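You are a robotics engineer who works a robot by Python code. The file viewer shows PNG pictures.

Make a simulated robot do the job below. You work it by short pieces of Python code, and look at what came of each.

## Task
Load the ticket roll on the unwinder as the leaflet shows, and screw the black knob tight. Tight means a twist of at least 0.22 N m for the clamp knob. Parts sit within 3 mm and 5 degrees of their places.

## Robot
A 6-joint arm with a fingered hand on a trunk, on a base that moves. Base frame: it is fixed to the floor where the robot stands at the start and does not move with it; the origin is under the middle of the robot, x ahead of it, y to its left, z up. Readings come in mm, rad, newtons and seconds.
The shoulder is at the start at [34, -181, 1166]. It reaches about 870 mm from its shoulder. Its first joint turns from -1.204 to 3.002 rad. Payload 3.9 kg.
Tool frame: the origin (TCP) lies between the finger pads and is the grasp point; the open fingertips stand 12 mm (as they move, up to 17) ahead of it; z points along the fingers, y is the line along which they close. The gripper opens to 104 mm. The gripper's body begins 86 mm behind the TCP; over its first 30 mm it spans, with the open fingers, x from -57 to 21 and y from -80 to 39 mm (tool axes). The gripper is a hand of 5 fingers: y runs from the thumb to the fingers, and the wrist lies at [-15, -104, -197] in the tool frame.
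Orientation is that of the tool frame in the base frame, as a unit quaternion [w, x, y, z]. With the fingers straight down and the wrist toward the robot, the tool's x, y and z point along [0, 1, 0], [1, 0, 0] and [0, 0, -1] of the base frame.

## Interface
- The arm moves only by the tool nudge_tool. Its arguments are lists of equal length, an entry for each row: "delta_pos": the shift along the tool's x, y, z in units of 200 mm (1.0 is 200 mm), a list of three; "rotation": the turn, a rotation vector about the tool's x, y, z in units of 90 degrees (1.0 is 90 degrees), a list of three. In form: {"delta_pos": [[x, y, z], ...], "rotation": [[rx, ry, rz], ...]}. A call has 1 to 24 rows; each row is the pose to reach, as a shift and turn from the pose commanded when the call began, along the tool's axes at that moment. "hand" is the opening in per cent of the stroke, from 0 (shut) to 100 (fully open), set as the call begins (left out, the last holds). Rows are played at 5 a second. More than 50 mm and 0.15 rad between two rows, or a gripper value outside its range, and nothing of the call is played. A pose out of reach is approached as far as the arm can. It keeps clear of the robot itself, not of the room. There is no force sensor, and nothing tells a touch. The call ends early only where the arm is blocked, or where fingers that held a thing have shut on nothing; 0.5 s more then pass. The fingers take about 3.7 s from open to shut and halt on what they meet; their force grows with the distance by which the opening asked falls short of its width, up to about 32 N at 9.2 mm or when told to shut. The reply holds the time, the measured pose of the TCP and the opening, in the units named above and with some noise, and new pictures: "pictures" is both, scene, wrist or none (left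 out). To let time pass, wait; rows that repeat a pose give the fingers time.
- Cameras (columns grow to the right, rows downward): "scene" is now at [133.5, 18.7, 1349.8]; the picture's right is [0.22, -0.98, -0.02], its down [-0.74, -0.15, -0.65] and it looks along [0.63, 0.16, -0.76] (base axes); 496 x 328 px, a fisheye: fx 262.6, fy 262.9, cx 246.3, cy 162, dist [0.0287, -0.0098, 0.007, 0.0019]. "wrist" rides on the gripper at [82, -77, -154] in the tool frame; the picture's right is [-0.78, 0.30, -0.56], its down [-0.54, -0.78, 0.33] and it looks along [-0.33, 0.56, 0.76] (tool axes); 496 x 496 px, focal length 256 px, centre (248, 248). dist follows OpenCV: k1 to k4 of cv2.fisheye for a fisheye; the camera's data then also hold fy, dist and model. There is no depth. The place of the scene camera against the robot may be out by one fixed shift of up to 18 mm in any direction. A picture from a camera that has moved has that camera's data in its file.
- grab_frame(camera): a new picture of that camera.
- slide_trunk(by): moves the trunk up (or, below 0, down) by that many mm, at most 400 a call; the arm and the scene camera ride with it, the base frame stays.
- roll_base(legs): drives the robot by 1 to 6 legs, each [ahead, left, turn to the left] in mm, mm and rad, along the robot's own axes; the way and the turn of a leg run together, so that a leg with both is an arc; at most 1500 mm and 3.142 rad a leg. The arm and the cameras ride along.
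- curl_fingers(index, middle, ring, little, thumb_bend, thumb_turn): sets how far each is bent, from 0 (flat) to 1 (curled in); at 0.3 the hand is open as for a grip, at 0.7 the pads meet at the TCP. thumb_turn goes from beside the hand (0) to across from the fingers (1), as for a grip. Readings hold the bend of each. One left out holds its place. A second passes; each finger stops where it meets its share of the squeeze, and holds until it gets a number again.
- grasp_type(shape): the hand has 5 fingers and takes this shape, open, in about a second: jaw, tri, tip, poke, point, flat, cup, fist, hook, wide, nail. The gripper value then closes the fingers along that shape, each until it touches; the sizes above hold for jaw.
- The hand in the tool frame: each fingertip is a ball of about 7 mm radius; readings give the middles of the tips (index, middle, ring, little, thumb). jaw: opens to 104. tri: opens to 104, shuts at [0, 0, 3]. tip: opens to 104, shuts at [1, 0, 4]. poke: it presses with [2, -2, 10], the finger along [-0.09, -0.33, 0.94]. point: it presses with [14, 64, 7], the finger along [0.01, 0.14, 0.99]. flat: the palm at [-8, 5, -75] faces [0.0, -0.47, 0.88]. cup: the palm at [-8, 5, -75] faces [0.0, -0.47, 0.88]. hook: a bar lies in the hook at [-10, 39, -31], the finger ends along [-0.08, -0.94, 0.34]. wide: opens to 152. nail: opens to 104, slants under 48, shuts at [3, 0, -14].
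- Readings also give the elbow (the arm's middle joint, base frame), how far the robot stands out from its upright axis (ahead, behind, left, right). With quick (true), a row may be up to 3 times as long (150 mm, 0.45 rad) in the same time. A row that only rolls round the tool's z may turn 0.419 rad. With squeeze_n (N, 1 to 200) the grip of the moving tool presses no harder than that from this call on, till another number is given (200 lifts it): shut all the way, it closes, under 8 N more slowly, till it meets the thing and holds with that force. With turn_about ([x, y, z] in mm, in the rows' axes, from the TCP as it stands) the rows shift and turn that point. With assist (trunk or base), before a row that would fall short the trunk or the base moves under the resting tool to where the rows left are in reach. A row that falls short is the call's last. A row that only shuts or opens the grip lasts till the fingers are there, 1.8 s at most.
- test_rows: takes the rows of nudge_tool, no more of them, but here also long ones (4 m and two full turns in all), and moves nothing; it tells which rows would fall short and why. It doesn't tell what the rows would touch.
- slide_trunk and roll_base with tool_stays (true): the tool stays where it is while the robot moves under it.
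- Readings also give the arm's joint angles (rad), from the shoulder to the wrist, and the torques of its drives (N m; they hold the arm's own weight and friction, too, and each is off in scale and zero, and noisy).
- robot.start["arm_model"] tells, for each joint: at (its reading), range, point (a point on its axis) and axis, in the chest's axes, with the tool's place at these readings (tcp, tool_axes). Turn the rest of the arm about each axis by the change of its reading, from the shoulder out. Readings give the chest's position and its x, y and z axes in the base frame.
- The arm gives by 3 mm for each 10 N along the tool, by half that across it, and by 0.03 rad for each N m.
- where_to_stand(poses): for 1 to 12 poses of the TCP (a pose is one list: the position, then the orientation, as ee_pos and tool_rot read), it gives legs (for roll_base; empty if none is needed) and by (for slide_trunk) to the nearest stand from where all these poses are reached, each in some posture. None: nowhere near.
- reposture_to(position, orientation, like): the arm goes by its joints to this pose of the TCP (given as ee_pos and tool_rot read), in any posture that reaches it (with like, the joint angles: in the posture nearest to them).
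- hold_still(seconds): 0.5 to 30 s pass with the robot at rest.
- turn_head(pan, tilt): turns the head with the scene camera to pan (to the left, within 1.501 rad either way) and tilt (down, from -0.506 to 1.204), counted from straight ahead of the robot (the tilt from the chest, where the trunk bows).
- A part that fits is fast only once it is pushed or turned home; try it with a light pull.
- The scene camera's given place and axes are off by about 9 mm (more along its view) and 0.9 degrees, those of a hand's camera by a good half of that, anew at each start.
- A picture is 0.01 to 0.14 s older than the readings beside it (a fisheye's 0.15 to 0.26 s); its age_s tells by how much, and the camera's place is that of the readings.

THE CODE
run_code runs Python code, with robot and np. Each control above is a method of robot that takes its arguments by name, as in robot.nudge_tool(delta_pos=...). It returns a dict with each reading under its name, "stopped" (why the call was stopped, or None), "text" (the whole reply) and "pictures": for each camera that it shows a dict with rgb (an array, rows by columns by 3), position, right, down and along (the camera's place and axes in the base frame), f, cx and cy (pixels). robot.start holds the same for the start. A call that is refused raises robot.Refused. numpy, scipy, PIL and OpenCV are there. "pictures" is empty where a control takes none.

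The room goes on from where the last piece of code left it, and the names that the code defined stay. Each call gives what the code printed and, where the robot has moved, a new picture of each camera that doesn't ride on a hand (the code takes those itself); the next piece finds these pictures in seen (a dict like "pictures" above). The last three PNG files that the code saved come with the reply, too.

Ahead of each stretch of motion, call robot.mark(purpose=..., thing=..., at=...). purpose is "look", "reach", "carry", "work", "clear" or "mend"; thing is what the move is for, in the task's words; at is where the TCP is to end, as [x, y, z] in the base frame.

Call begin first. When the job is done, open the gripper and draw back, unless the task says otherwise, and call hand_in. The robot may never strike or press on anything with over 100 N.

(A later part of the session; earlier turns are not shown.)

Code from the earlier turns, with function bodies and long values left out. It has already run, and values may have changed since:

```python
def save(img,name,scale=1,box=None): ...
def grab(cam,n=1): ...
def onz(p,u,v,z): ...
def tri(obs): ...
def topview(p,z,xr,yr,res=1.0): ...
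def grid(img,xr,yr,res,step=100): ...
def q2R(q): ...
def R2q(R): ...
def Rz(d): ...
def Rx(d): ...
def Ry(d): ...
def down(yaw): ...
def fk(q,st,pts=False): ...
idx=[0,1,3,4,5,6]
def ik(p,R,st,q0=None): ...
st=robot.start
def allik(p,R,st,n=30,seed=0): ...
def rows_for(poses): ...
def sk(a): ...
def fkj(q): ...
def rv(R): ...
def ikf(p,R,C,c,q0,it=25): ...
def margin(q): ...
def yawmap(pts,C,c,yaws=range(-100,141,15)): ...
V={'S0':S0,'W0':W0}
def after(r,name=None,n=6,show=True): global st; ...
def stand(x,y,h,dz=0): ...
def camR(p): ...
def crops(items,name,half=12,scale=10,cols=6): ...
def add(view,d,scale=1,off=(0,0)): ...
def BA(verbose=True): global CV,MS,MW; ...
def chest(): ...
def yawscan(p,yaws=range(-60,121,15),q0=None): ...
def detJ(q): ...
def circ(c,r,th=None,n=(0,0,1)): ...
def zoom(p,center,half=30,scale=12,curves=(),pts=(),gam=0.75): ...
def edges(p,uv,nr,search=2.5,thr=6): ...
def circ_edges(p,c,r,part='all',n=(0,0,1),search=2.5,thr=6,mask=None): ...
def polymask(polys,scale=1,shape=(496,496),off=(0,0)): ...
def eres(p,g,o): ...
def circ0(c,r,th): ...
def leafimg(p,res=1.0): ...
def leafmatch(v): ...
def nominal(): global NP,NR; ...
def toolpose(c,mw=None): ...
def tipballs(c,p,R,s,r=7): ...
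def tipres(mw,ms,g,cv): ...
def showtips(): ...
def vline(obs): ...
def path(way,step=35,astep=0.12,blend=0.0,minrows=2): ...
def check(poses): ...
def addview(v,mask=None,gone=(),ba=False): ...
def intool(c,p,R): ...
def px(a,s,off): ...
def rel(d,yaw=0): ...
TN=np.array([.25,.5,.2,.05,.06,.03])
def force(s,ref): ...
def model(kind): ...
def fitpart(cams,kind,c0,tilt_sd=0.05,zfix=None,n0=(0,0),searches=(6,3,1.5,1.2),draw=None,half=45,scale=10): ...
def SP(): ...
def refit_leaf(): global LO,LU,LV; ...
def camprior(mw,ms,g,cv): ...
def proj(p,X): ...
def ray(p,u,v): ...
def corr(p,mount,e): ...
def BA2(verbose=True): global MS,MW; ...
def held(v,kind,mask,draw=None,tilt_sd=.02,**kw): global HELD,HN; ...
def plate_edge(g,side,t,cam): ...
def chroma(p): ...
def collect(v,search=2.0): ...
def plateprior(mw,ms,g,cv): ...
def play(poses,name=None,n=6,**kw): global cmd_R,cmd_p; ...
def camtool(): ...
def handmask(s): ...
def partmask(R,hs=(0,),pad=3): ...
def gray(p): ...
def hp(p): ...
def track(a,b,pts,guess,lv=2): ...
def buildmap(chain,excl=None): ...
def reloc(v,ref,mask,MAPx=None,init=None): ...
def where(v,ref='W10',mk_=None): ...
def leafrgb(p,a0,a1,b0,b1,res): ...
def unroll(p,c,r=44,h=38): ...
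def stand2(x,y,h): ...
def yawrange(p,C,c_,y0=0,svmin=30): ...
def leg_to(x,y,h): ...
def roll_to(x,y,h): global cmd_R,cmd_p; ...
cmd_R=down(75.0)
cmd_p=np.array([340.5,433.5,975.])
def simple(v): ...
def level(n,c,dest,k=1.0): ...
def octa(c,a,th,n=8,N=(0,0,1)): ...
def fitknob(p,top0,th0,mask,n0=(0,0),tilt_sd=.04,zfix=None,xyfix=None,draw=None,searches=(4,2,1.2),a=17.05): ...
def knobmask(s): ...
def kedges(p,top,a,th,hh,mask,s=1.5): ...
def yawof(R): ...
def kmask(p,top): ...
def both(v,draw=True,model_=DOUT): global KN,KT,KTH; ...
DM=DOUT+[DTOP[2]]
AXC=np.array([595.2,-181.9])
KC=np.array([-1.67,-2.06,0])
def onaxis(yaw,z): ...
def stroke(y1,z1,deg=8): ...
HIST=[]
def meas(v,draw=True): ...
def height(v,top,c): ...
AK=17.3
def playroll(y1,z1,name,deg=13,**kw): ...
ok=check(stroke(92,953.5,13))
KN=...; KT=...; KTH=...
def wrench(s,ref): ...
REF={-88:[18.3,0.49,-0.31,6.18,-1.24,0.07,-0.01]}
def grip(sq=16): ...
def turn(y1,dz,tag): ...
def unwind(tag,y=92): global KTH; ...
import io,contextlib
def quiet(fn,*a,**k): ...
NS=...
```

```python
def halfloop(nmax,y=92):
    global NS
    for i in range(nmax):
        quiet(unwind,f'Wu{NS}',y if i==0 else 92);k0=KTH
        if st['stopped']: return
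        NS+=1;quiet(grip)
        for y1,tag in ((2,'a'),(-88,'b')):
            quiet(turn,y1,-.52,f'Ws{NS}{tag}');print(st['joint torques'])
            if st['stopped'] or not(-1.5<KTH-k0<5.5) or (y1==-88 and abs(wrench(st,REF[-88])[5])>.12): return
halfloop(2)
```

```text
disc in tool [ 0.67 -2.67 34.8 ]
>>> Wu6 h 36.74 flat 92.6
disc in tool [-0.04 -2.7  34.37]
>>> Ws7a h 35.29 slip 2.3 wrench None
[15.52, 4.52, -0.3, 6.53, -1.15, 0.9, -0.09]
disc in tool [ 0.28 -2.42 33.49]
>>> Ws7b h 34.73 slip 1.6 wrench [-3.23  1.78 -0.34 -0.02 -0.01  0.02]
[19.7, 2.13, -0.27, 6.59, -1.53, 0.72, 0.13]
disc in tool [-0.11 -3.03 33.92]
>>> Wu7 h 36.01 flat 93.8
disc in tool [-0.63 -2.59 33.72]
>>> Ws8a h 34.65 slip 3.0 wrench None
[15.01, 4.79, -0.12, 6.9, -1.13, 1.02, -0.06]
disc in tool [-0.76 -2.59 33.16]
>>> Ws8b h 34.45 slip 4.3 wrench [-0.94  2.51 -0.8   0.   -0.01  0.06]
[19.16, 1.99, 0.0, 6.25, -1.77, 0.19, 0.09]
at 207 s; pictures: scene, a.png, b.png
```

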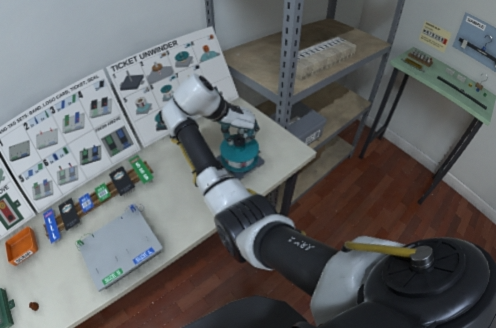

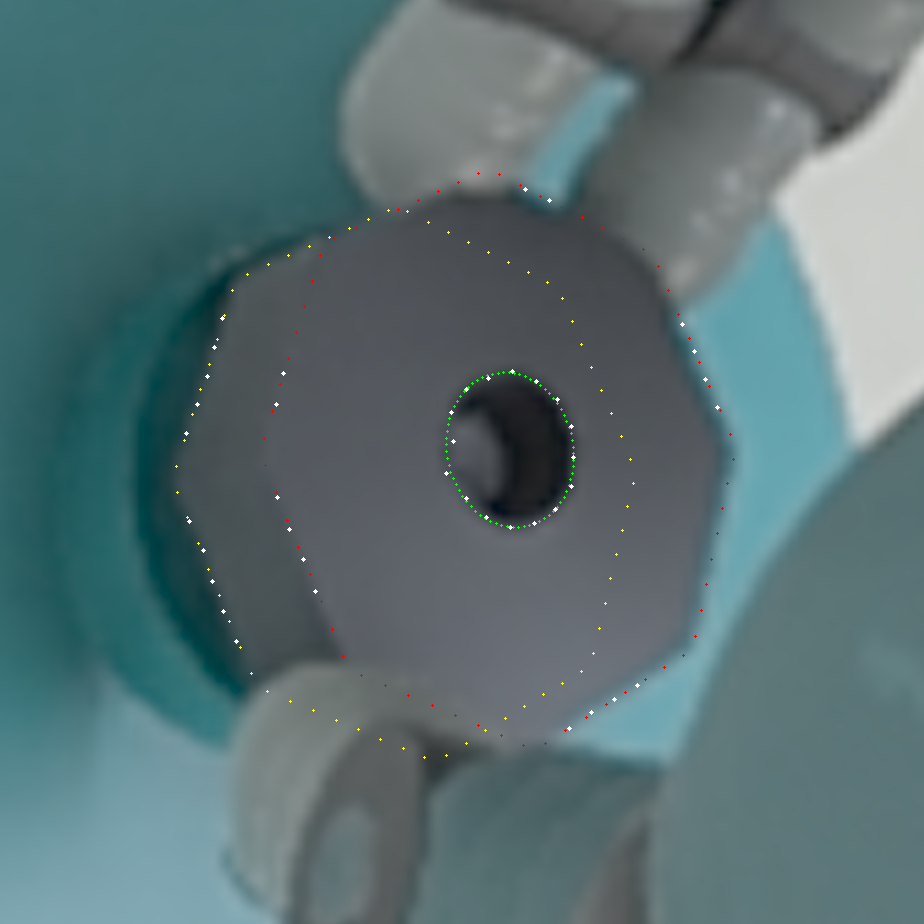

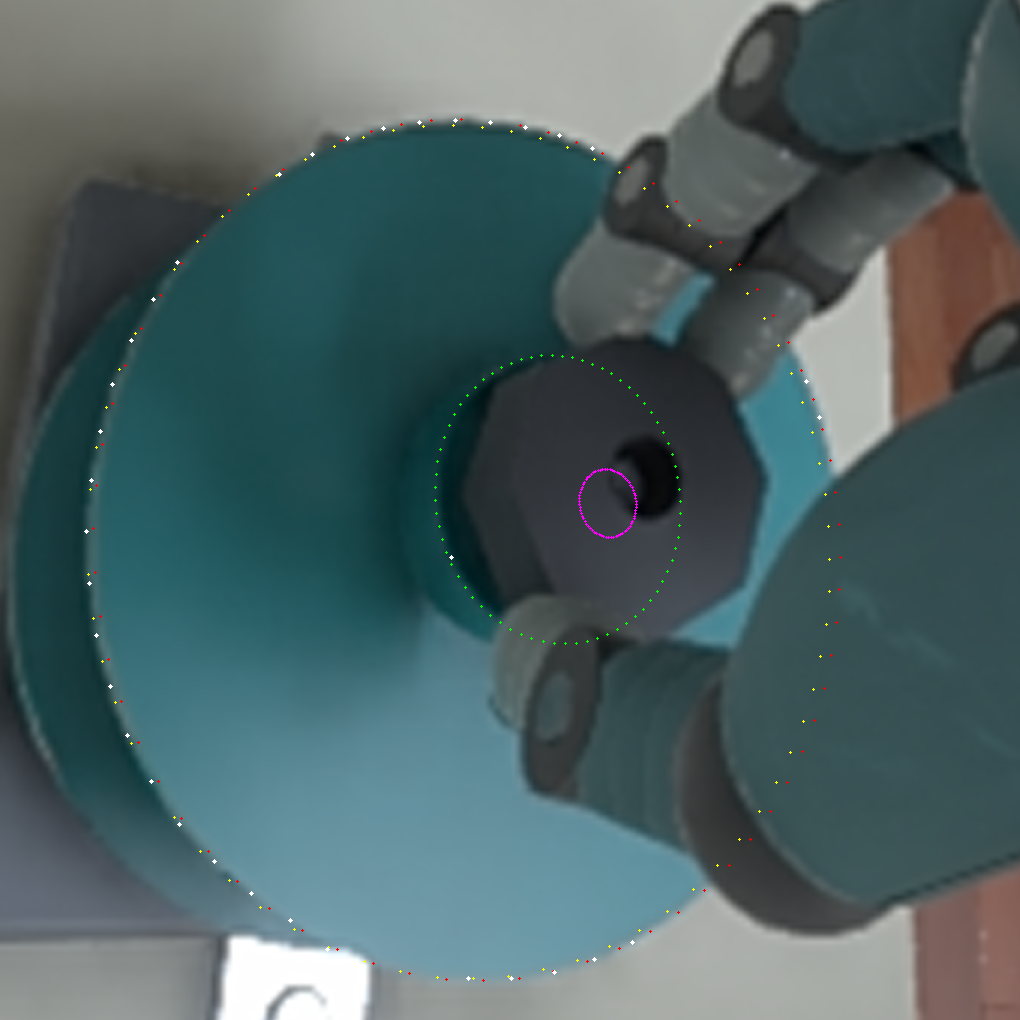

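```python
REF[2]=np.mean([[15.52,4.52,-0.3,6.53,-1.15,0.9,-0.09],[15.01,4.79,-0.12,6.9,-1.13,1.02,-0.06]],0)
halfloop(2)
```

```text
disc in tool [ 0.32 -3.31 33.22]
>>> Wu8 h 35.23 flat 96.0
disc in tool [-0.79 -2.71 33.31]
>>> Ws9a h 34.07 slip 8.5 wrench [-2.35  1.38 -0.51  0.01  0.01  0.11]
[16.02, 5.09, -0.19, 7.01, -1.6, 1.41, -0.01]
disc in tool [-8.86 -3.91 32.99]
>>> Ws9b h 24.86 slip 29.6 wrench [19.68  1.05 -3.86  0.01 -0.02  0.16]
[14.19, 0.57, -0.09, 4.84, -2.12, -4.33, -0.55]
at 218 s; pictures: scene, a.png, b.png
```

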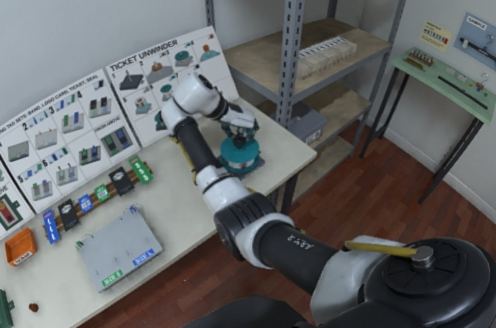

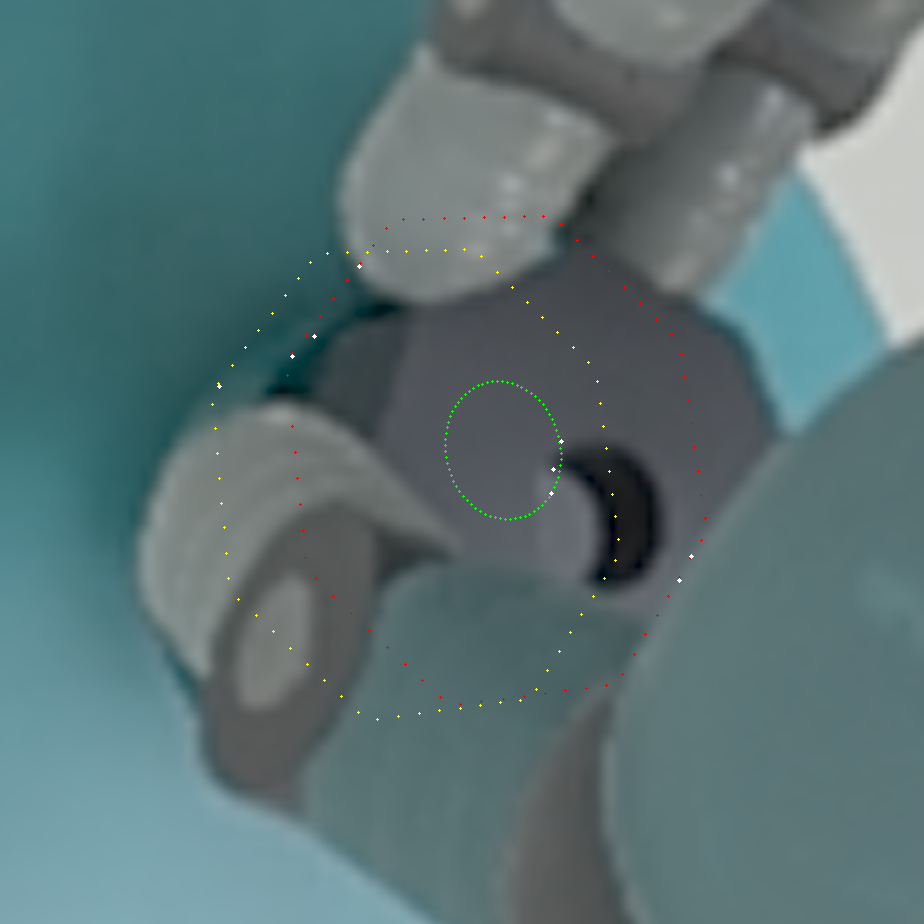

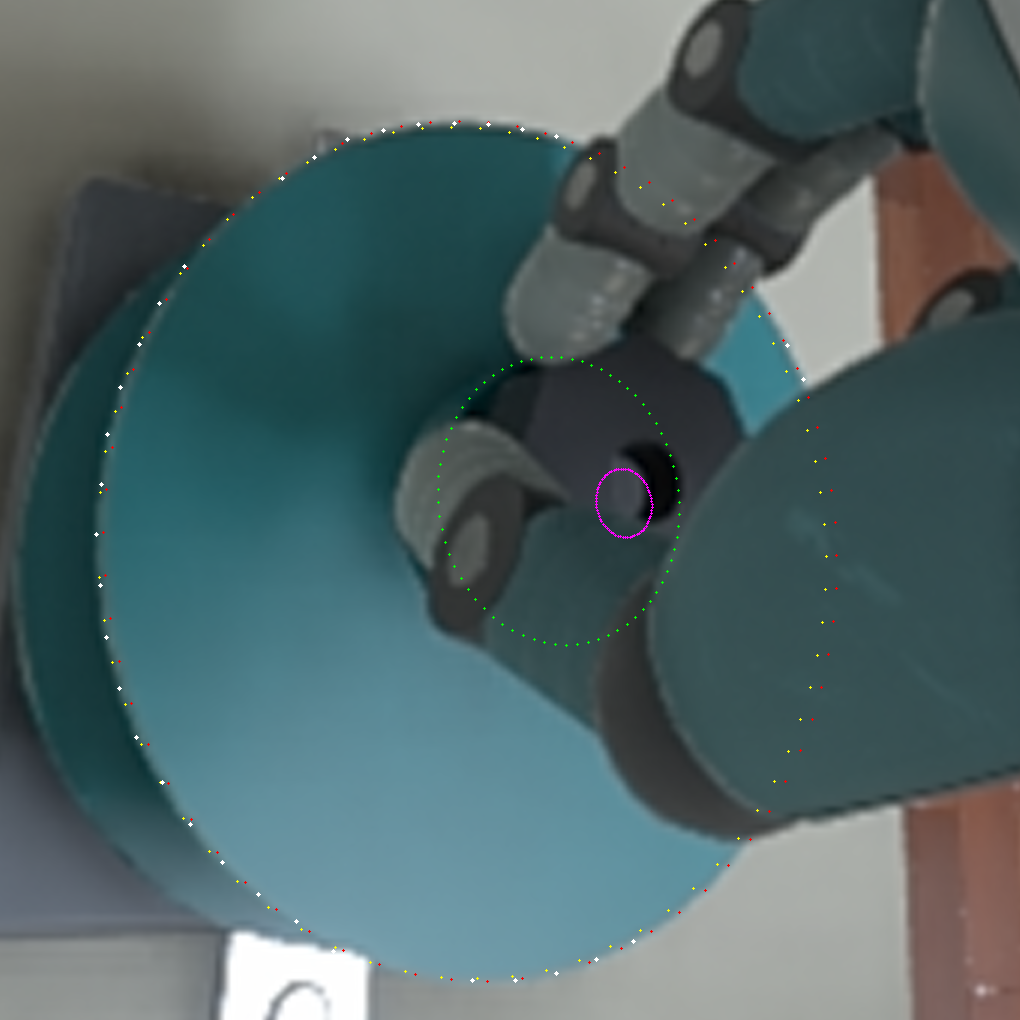

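```python
import inspect
print(st['text'])
print(cmd_p,yawof(cmd_R))
for h in HIST: print(h)
```

```text
time: 218.2
ee_pos: [608.7, -188.3, 948.3]
tool_rot: [0.001, 1.0, 0.02, 0.011]
gripper_width: 23.5
shape: tri
bend: [0.69, 0.61, 1.0, 1.0, 0.62, 0.96]
fingertips: [[8.7, 11.6, 2.8], [-8.4, 18.3, 3.0], [-25.2, -3.8, -66.7], [-37.2, -5.8, -70.4], [10.2, -14.9, 1.0]]
joint angles: [0.735, -0.031, 0.0, 1.112, -0.702, -1.874, 1.576]
joint torques: [14.19, 0.57, -0.09, 4.84, -2.12, -4.33, -0.55]
elbow: [284.0, -100.2, 1063.7]
joints allow a turn about the tool's z of: [0.349, -3.665]
trunk travel left (down, up): [-394.0, 63.0]
robot x, y, heading: [-2.7, 9.9, 0.219]
stands out: [599.0, 309.0, 289.0, 381.0]
chest position: [-20.2, 1.4, 1290.1]
chest axes: [[0.9759, 0.2175, -0.0173], [-0.2175, 0.9761, 0.0031], [0.0175, 0.0008, 0.9998]]
head pan, tilt: [-0.55, 0.85]
[ 596.94 -183.9   947.23] -88.0
{'v': 'W50', 'yaw': np.float64(0.0), 'cmd': array([ 597.26, -180.23,  955.  ]), 'disc': array([ -2.34,  -0.68, -41.25]), 'top': array([-0.89,  1.27, 41.77]), 'th': np.float64(0.8367868419095208), 'tau': [13.28, 3.83, -0.19, 5.03, -1.13, 0.42, -0.14], 'ee': array([ 598.8, -182.3,  958.6]), 'p': array([ 600.13, -182.03,  958.82])}
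{'v': 'W51', 'yaw': np.float64(-85.0), 'cmd': array([ 597.04, -183.81,  954.8 ]), 'disc': array([ -0.65,   2.08, -41.05]), 'top': array([ 0.46,  1.18, 40.76]), 'th': np.float64(-84.74315946953669), 'tau': [17.16, 1.89, -0.3, 5.35, -1.33, 0.35, 0.08], 'ee': array([ 599.4, -186.2,  957.9]), 'p': array([ 600.29, -185.01,  958.22])}
{'v': 'W52', 'yaw': np.float64(92.0), 'cmd': array([ 593.46, -179.9 ,  953.5 ]), 'disc': array([  0.71,  -3.12, -37.17]), 'top': array([-0.64,  0.1 , 40.84]), 'th': np.float64(94.96089038135842), 'tau': [17.52, 5.15, -0.2, 6.59, 0.0, 0.19, 0.02], 'ee': array([ 595. , -182.2,  954.3]), 'p': array([ 595.76, -181.17,  954.15])}
{'v': 'Ws2', 'yaw': np.float64(-88.0), 'cmd': array([ 596.94, -183.9 ,  952.45]), 'disc': array([ -0.63,   2.92, -36.17]), 'top': array([ 0.31,  0.95, 39.71]), 'th': np.float64(-81.45276311900288), 'tau': [18.39, 1.28, -0.3, 6.37, -1.38, -0.29, -0.09], 'ee': array([ 598.4, -186.7,  953.4]), 'p': array([ 600.4 , -186.52,  953.  ])}
{'v': 'Wu2', 'yaw': np.float64(92.0), 'cmd': array([ 593.46, -179.9 ,  952.75]), 'disc': array([  0.77,  -3.31, -37.52]), 'top': array([-0.68,  0.21, 39.99]), 'th': np.float64(98.15450108321814), 'tau': [17.81, 5.63, -0.16, 6.33, 0.08, 0.24, 0.01], 'ee': array([ 595.4, -182.6,  954.7]), 'p': array([ 594.81, -182.59,  955.38])}
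{'v': 'Ws3', 'yaw': np.float64(-88.0), 'cmd': array([ 596.94, -183.9 ,  951.7 ]), 'disc': array([ -0.6 ,   2.58, -36.31]), 'top': array([ 0.24,  1.03, 38.95]), 'th': np.float64(-78.27287595385162), 'tau': [17.27, 1.33, -0.28, 5.2, -1.34, -0.48, -0.07], 'ee': array([ 598.7, -185.9,  952.8]), 'p': array([ 600.29, -186.97,  953.62])}
{'v': 'Wu3', 'yaw': np.float64(63.0), 'cmd': array([ 594.65, -179.31,  952.  ]), 'disc': array([ -1.03,  -3.12, -36.43]), 'top': array([-0.57,  0.41, 39.  ]), 'th': np.float64(56.10721396538642), 'tau': [16.4, 6.36, -0.22, 5.99, -0.09, 0.61, 0.03], 'ee': array([ 596.8, -182.2,  953.8]), 'p': array([ 596.47, -181.48,  953.23])}
{'v': 'Ws4', 'yaw': np.float64(-88.0), 'cmd': array([ 596.94, -183.9 ,  950.95]), 'disc': array([ -0.57,   2.58, -35.37]), 'top': array([ 0.48,  1.22, 38.82]), 'th': np.float64(-92.64779154419249), 'tau': [18.92, 1.23, -0.17, 6.24, -1.29, 0.18, 0.04], 'ee': array([ 599.1, -186.6,  953.2]), 'p': array([ 599.85, -186.67,  952.06])}
{'v': 'Wu4', 'yaw': np.float64(92.0), 'cmd': array([ 593.46, -179.9 ,  951.25]), 'disc': array([ -0.12,  -2.76, -35.82]), 'top': array([-0.62,  0.08, 38.78]), 'th': np.float64(87.84550477871655), 'tau': [17.52, 5.22, -0.31, 6.15, 0.1, 0.1, 0.0], 'ee': array([ 596.3, -182.9,  951.7]), 'p': array([ 596.11, -182.91,  953.08])}
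{'v': 'Ws5', 'yaw': np.float64(-88.0), 'cmd': array([ 596.94, -183.9 ,  950.2 ]), 'disc': array([ -0.67,   2.57, -35.02]), 'top': array([ 0.57,  1.23, 38.09]), 'th': np.float64(-90.35860807784398), 'tau': [17.95, 2.24, -0.16, 5.45, -1.36, 0.1, -0.05], 'ee': array([ 599.1, -186.6,  951.3]), 'p': array([ 599.98, -187.71,  952.  ])}
{'v': 'Wu5', 'yaw': np.float64(92.0), 'cmd': array([ 593.46, -179.9 ,  950.5 ]), 'disc': array([  0.32,  -2.97, -34.26]), 'top': array([-0.53,  0.1 , 38.03]), 'th': np.float64(90.2202871877083), 'tau': [18.4, 4.98, -0.24, 6.39, -0.01, 0.15, 0.02], 'ee': array([ 596.6, -182.4,  951. ]), 'p': array([ 596.25, -181.45,  950.96])}
{'v': 'Ws6', 'yaw': np.float64(-88.0), 'cmd': array([ 596.94, -183.9 ,  949.45]), 'disc': array([ -0.55,   2.06, -33.53]), 'top': array([ 0.14,  1.29, 36.98]), 'th': np.float64(-86.83179981963205), 'tau': [19.18, 2.67, -0.27, 7.0, -2.17, 0.42, 0.12], 'ee': array([ 600.4, -186.7,  950.2]), 'p': array([ 599.29, -186.78,  950.2 ])}
{'v': 'Wu6', 'yaw': np.float64(92.0), 'cmd': array([ 593.46, -179.9 ,  949.75]), 'disc': array([ -0.42,  -2.65, -34.81]), 'top': array([-0.54,  0.16, 37.18]), 'th': np.float64(92.6028530754017), 'tau': [17.46, 4.53, -0.21, 6.39, -0.01, 0.28, 0.02], 'ee': array([ 597.1, -182.7,  951.1]), 'p': array([ 595.36, -182.65,  950.62])}
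{'v': 'Ws7a', 'yaw': np.float64(2.0), 'cmd': array([ 597.2 , -180.16,  949.23]), 'disc': array([ -2.65,  -0.06, -34.38]), 'top': array([-0.44,  1.15, 36.99]), 'th': np.float64(4.091060900213848), 'tau': [15.52, 4.52, -0.3, 6.53, -1.15, 0.9, -0.09], 'ee': array([ 598.9, -183.2,  951.1]), 'p': array([ 599.16, -182.88,  950.61])}
{'v': 'Ws7b', 'yaw': np.float64(-88.0), 'cmd': array([ 596.94, -183.9 ,  948.71]), 'disc': array([  0.18,   2.34, -33.5 ]), 'top': array([ 0.31,  1.17, 36.19]), 'th': np.float64(-86.68817700086908), 'tau': [19.7, 2.13, -0.27, 6.59, -1.53, 0.72, 0.13], 'ee': array([ 598.3, -187.2,  950.1]), 'p': array([ 599.1 , -186.23,  950.02])}
{'v': 'Wu7', 'yaw': np.float64(92.0), 'cmd': array([ 593.46, -179.9 ,  949.01]), 'disc': array([  0.24,  -3.05, -33.92]), 'top': array([-0.68,  0.12, 36.65]), 'th': np.float64(93.81659666833276), 'tau': [18.13, 4.66, -0.24, 6.31, -0.01, 0.12, -0.01], 'ee': array([ 595.8, -181.5,  950.3]), 'p': array([ 594.43, -182.11,  951.01])}
{'v': 'Ws8a', 'yaw': np.float64(2.0), 'cmd': array([ 597.2 , -180.16,  948.49]), 'disc': array([ -2.53,  -0.67, -33.72]), 'top': array([-0.73,  1.25, 36.74]), 'th': np.float64(5.166083562745285), 'tau': [15.01, 4.79, -0.12, 6.9, -1.13, 1.02, -0.06], 'ee': array([ 598.5, -182.1,  949.8]), 'p': array([ 600.22, -182.85,  950.98])}
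{'v': 'Ws8b', 'yaw': np.float64(-88.0), 'cmd': array([ 596.94, -183.9 ,  947.97]), 'disc': array([ -0.69,   2.47, -33.17]), 'top': array([ 0.35,  1.16, 35.95]), 'th': np.float64(-83.73737598528922), 'tau': [19.16, 1.99, 0.0, 6.25, -1.77, 0.19, 0.09], 'ee': array([ 600.2, -187.4,  948.8]), 'p': array([ 599.45, -187.42,  950.93])}
{'v': 'Wu8', 'yaw': np.float64(92.0), 'cmd': array([ 593.46, -179.9 ,  948.27]), 'disc': array([ -0.08,  -3.13, -33.24]), 'top': array([-0.41,  0.2 , 35.48]), 'th': np.float64(95.95908830124237), 'tau': [18.42, 4.7, -0.14, 6.0, -0.03, 0.12, -0.03], 'ee': array([ 596.8, -182.7,  950.1]), 'p': array([ 595.76, -182.24,  951.2 ])}
{'v': 'Ws9a', 'yaw': np.float64(2.0), 'cmd': array([ 597.2 , -180.16,  947.75]), 'disc': array([ -2.57,  -0.88, -33.32]), 'top': array([-0.55,  1.04, 35.75]), 'th': np.float64(10.305600689163004), 'tau': [16.02, 5.09, -0.19, 7.01, -1.6, 1.41, -0.01], 'ee': array([ 598.8, -182.4,  949.6]), 'p': array([ 599.57, -182.66,  950.17])}
{'v': 'Ws9b', 'yaw': np.float64(-88.0), 'cmd': array([ 596.94, -183.9 ,  947.23]), 'disc': array([ -8.36,   3.54, -33.16]), 'top': array([-0.82, -7.9 , 15.82]), 'th': np.float64(-58.02518171587095), 'tau': [14.19, 0.57, -0.09, 4.84, -2.12, -4.33, -0.55], 'ee': array([ 608.7, -188.3,  948.3]), 'p': array([ 607.83, -188.09,  948.58])}
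at 218 s; pictures: none, as the robot has not moved
```

```python
w=grab('wrist',4)
save(w['rgb'],'a.png',2)
```

```text
at 218 s; pictures: a.png
```

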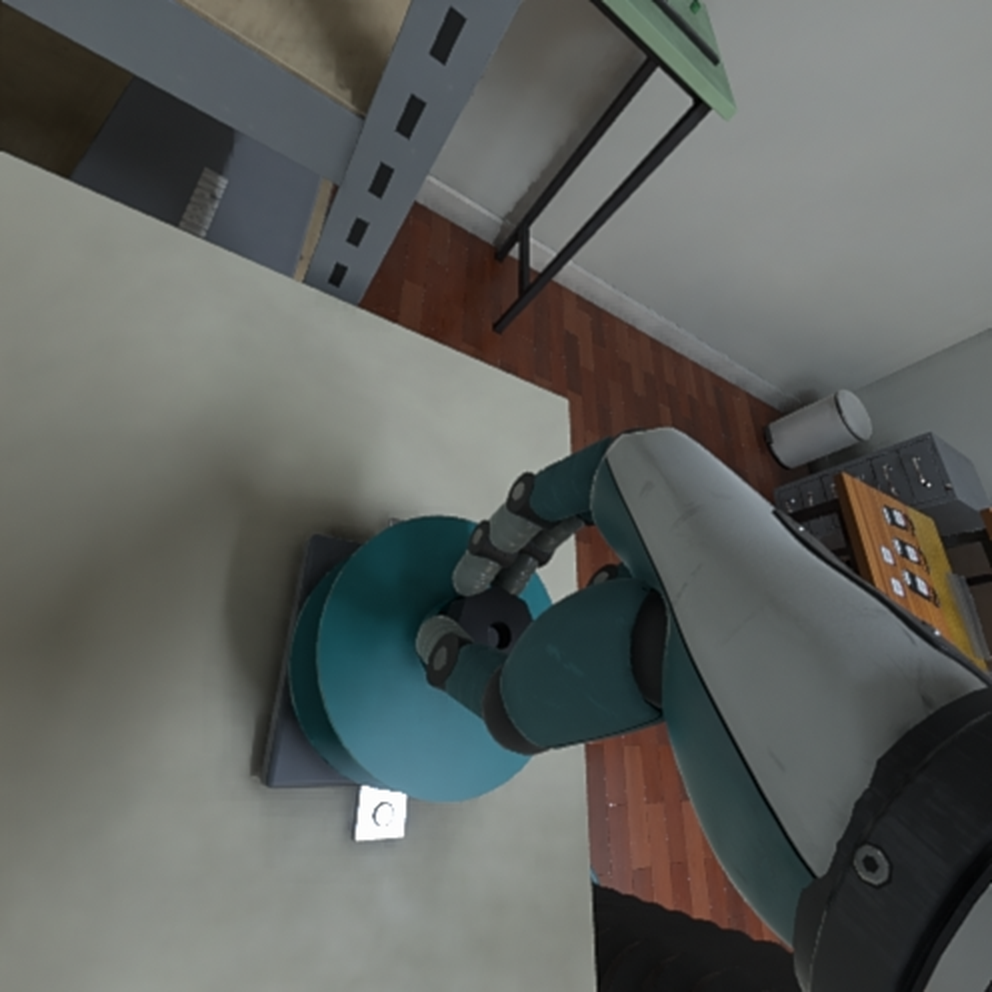

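```python
print(KC,AXC,AK,KT,KN,KTH)
save(zoom(V['Ws9b'],(245,315),45,11,gam=.5),'a.png')
save(zoom(V['Ws9a'],(238,312),45,11,gam=.5),'b.png')
```

```text
[-1.67 -2.06  0.  ] [ 595.2 -181.9] 17.3 [-9.69  3.96 17.15] [ 0.03  0.   -1.  ] 29.63496300953897
at 218 s; pictures: a.png, b.png
```

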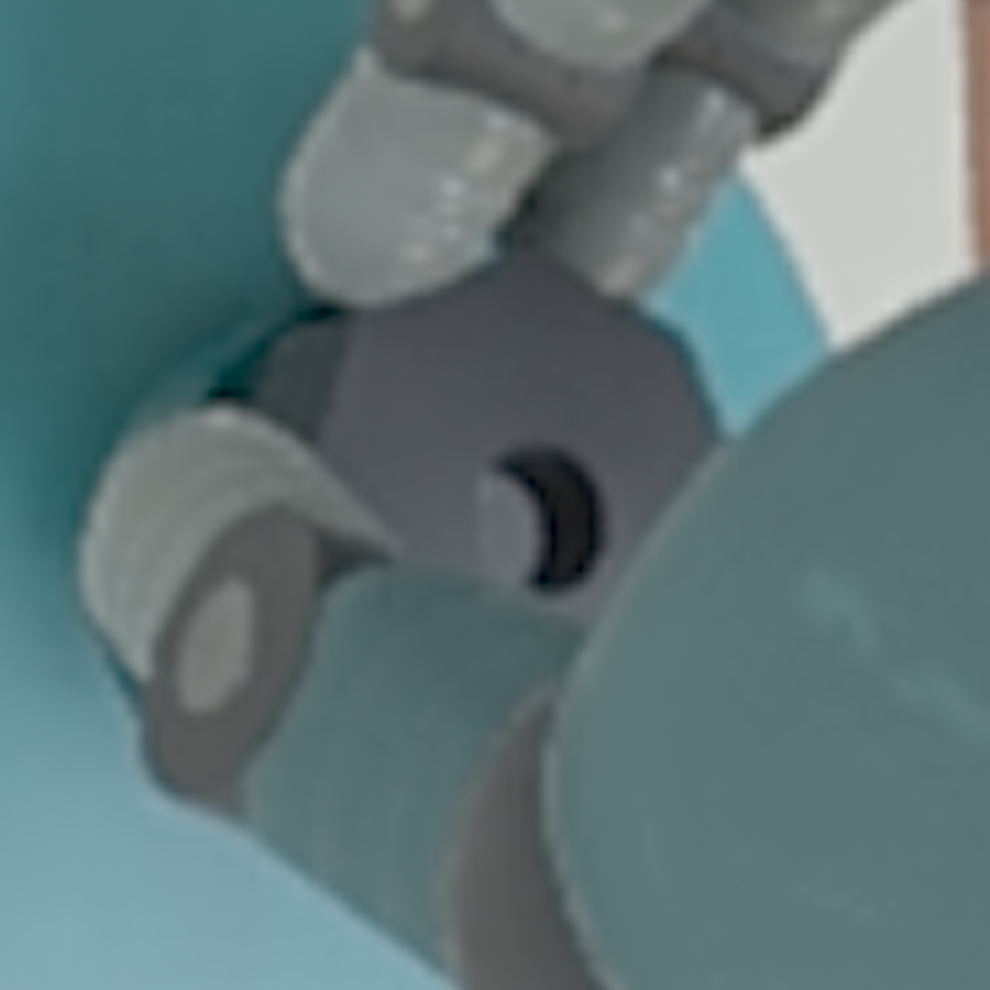

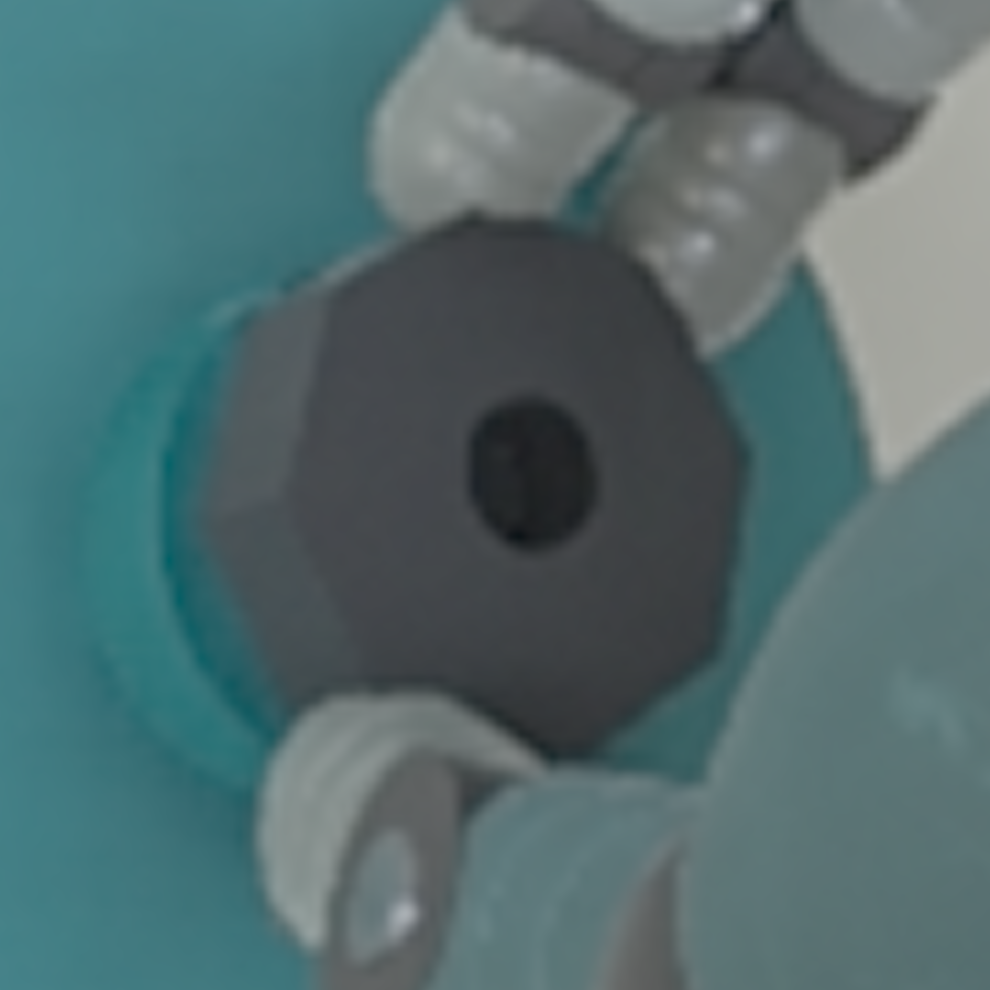

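```python
robot.mark(purpose='mend',thing='black knob',at=[599,-186,948])
play([(cmd_p,cmd_R)],'Wo9',n=8,hand=48)
print(st['text'])
w=grab('wrist',4);save(zoom(w,(240,312),70,7,gam=.5),'c.png')
```

```text
{'stopped': None, 'time': 219.7, 'ee_pos': [600.2, -186.5, 948.0], 'tool_rot': [-0.001, 1.0, 0.018, 0.002], 'gripper_width': 50.9, 'joint angles': [0.737, -0.031, 0.0, 1.103, -0.696, -1.888, 1.573], 'joint torques': [18.31, 0.17, -0.31, 6.55, -1.23, -0.02, -0.09]}
cmd [ 596.94 -183.9   947.23] err [ 3.26 -2.6   0.77] rot err [ 2.07 -3.96  1.09] tips [[9.4, 31.5, 3.4], [-9.1, 32.2, 2.5], [-0.2, -32.8, 2.5]]
time: 219.7
ee_pos: [600.2, -186.5, 948.0]
tool_rot: [-0.001, 1.0, 0.018, 0.002]
gripper_width: 50.9
shape: tri
bend: [0.51, 0.51, 0.96, 0.97, 0.5, 1.0]
fingertips: [[9.4, 31.5, 3.4], [-9.1, 32.2, 2.5], [-25.7, -7.4, -57.7], [-36.9, -7.9, -63.4], [-0.2, -32.8, 2.5]]
joint angles: [0.737, -0.031, 0.0, 1.103, -0.696, -1.888, 1.573]
joint torques: [18.31, 0.17, -0.31, 6.55, -1.23, -0.02, -0.09]
elbow: [284.0, -100.2, 1063.7]
joints allow a turn about the tool's z of: [0.349, -3.665]
trunk travel left (down, up): [-394.0, 63.0]
robot x, y, heading: [-3.0, 10.0, 0.219]
stands out: [596.0, 310.0, 289.0, 388.0]
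chest position: [-24.6, 1.1, 1291.2]
chest axes: [[0.976, 0.2175, -0.0134], [-0.2175, 0.9761, 0.002], [0.0135, 0.0009, 0.9999]]
head pan, tilt: [-0.55, 0.85]
at 220 s; pictures: scene, c.png
```

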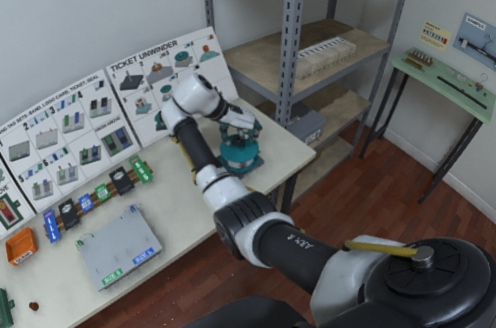

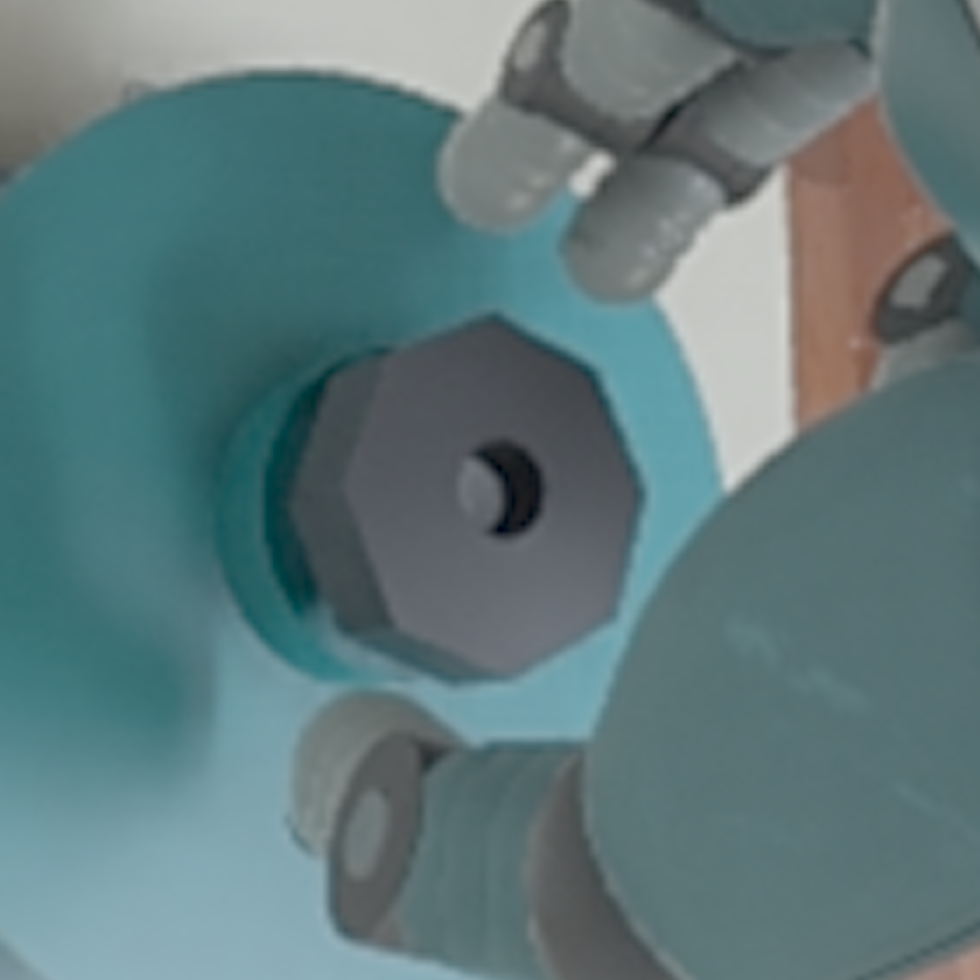

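```python
HIST.pop()
KT=np.array([-.3,-3.5,-2.]);KN=np.array([0,0,-1.]);KTH=3.
top,n,th,c=meas('Wo9');print(height('Wo9',top,c))
top,n,th,c=both('Wo9',True,model_=DM);print(height('Wo9',top,c))
for h in HIST[-8:]:
    v=h['v'];cc=h['disc']+h['p'];print(v,h['yaw'],round(h['th'],1),height(v,cc+h['top'],cc))
print(REF,TN,idx)
```

```text
knob top [ 598.63 -183.38  950.48] tilt [-0.05  0.51] yaw -84.5 sd [0.2  0.17 0.42] [0.48 0.48] 0.8 n 54 med 0.1
fit [ 598.61 -184.32  915.43] tilt deg [ 0.43 -0.09] sd [0.1  0.08 0.24] [0.23 0.22] n 34 med 0.14
KT [-0.7  -4.12 -2.31] KTH 3.3 knob bottom - disc [ 0.04  0.76 15.05] top - disc [ 0.02  0.94 35.04]
disc in tool [-0.9  -3.16 32.74]
(np.float64(34.12361140576502), np.float64(0.7044312314881289))
knob top [ 598.64 -183.38  950.48] tilt [0.03 0.45] yaw -84.5 sd [0.21 0.17 0.43] [0.48 0.48] 0.8 n 54 med 0.1
fit [ 598.61 -184.32  915.43] tilt deg [ 0.43 -0.09] sd [0.1  0.08 0.24] [0.23 0.22] n 34 med 0.14
KT [-0.69 -4.11 -2.31] KTH 3.3 knob bottom - disc [ 0.02  0.78 15.05] top - disc [ 0.03  0.94 35.05]
(np.float64(34.11363032165946), np.float64(0.6951689668834277))
Ws7a 2.0 4.1 (np.float64(35.28527452620904), np.float64(0.42489788783444765))
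Ws7b -88.0 -86.7 (np.float64(34.729807154087894), np.float64(0.6893752156335222))
Wu7 92.0 93.8 (np.float64(36.00757830942746), np.float64(0.5327994563159599))
Ws8a 2.0 5.2 (np.float64(34.646593105834995), np.float64(0.27206522842082165))
Ws8b -88.0 -83.7 (np.float64(34.446998015819304), np.float64(0.650152601177252))
Wu8 92.0 96.0 (np.float64(35.231212095980595), np.float64(0.42152055755911116))
Ws9a 2.0 10.3 (np.float64(34.06714205210926), np.float64(0.2589559864882272))
Wo9 -88.0 -84.5 (np.float64(34.12361140576502), np.float64(0.7044312314881289))
{-88: array([18.44,  0.32, -0.15,  6.22, -1.25,  0.07, -0.01]), 2: array([15.27,  4.65, -0.21,  6.71, -1.14,  0.96, -0.07])} [0.25 0.5  0.2  0.05 0.06 0.03] [0, 1, 3, 4, 5, 6]
at 220 s; pictures: a.png, b.png
```

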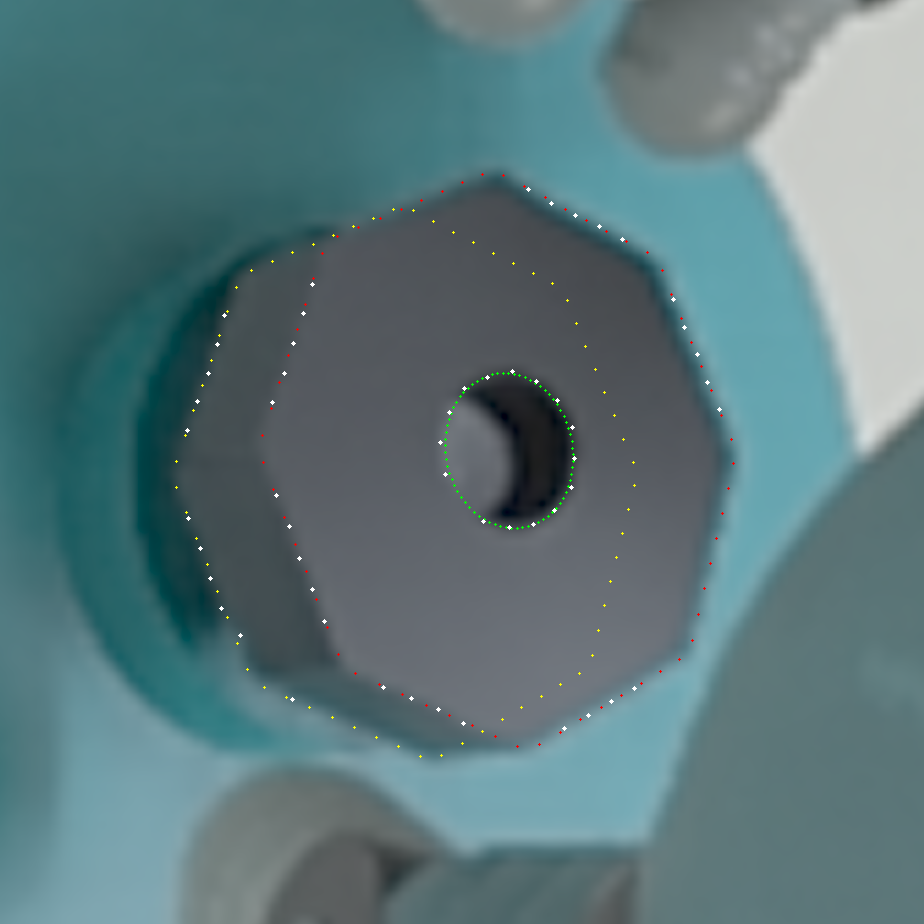

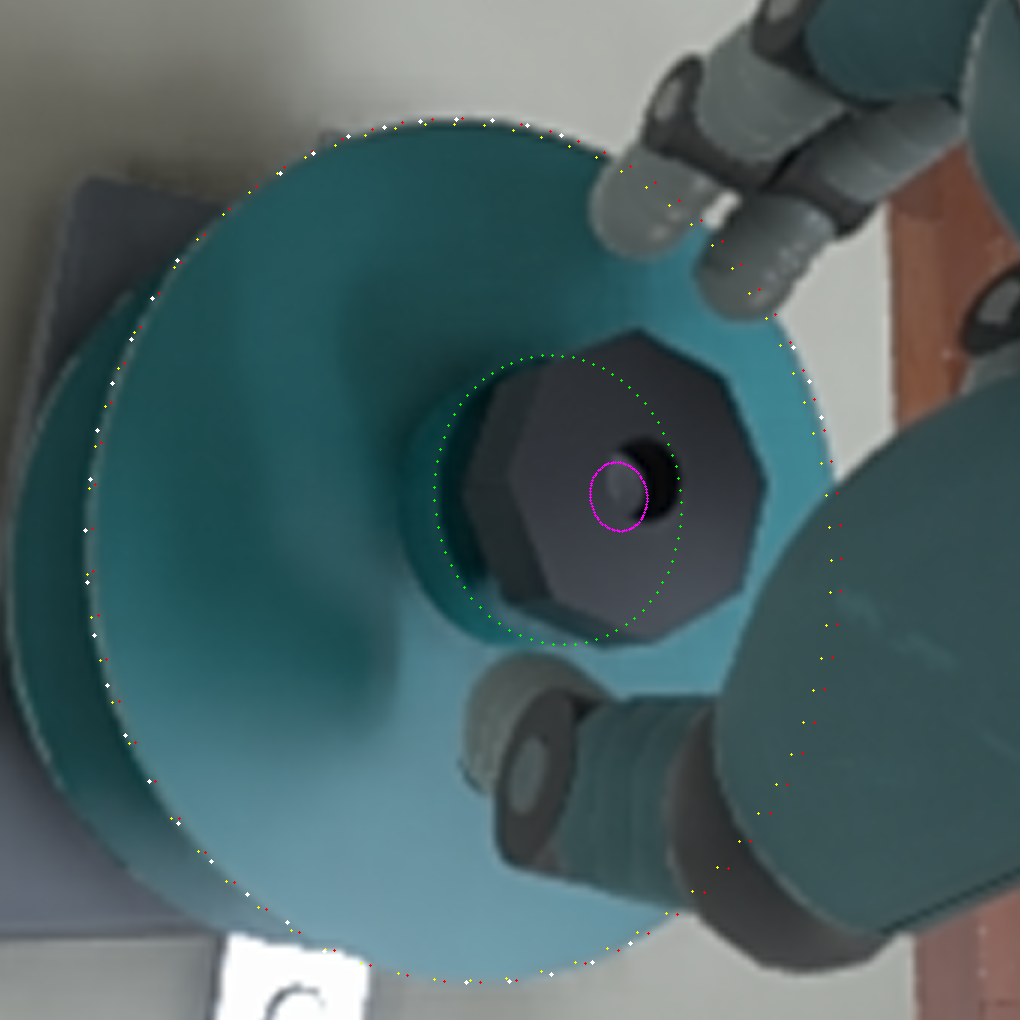

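```python
r=robot.grab_frame(camera='wrist');print([k for k in r]);print(r['text'][:1500])
T=[robot.grab_frame(camera='wrist').get('joint torques') for _ in range(12)]
print(T)
```

```text
['stopped', 'text', 'taken', 'pictures']
taken
[None, None, None, None, None, None, None, None, None, None, None, None]
at 220 s; pictures: none, as the robot has not moved
```

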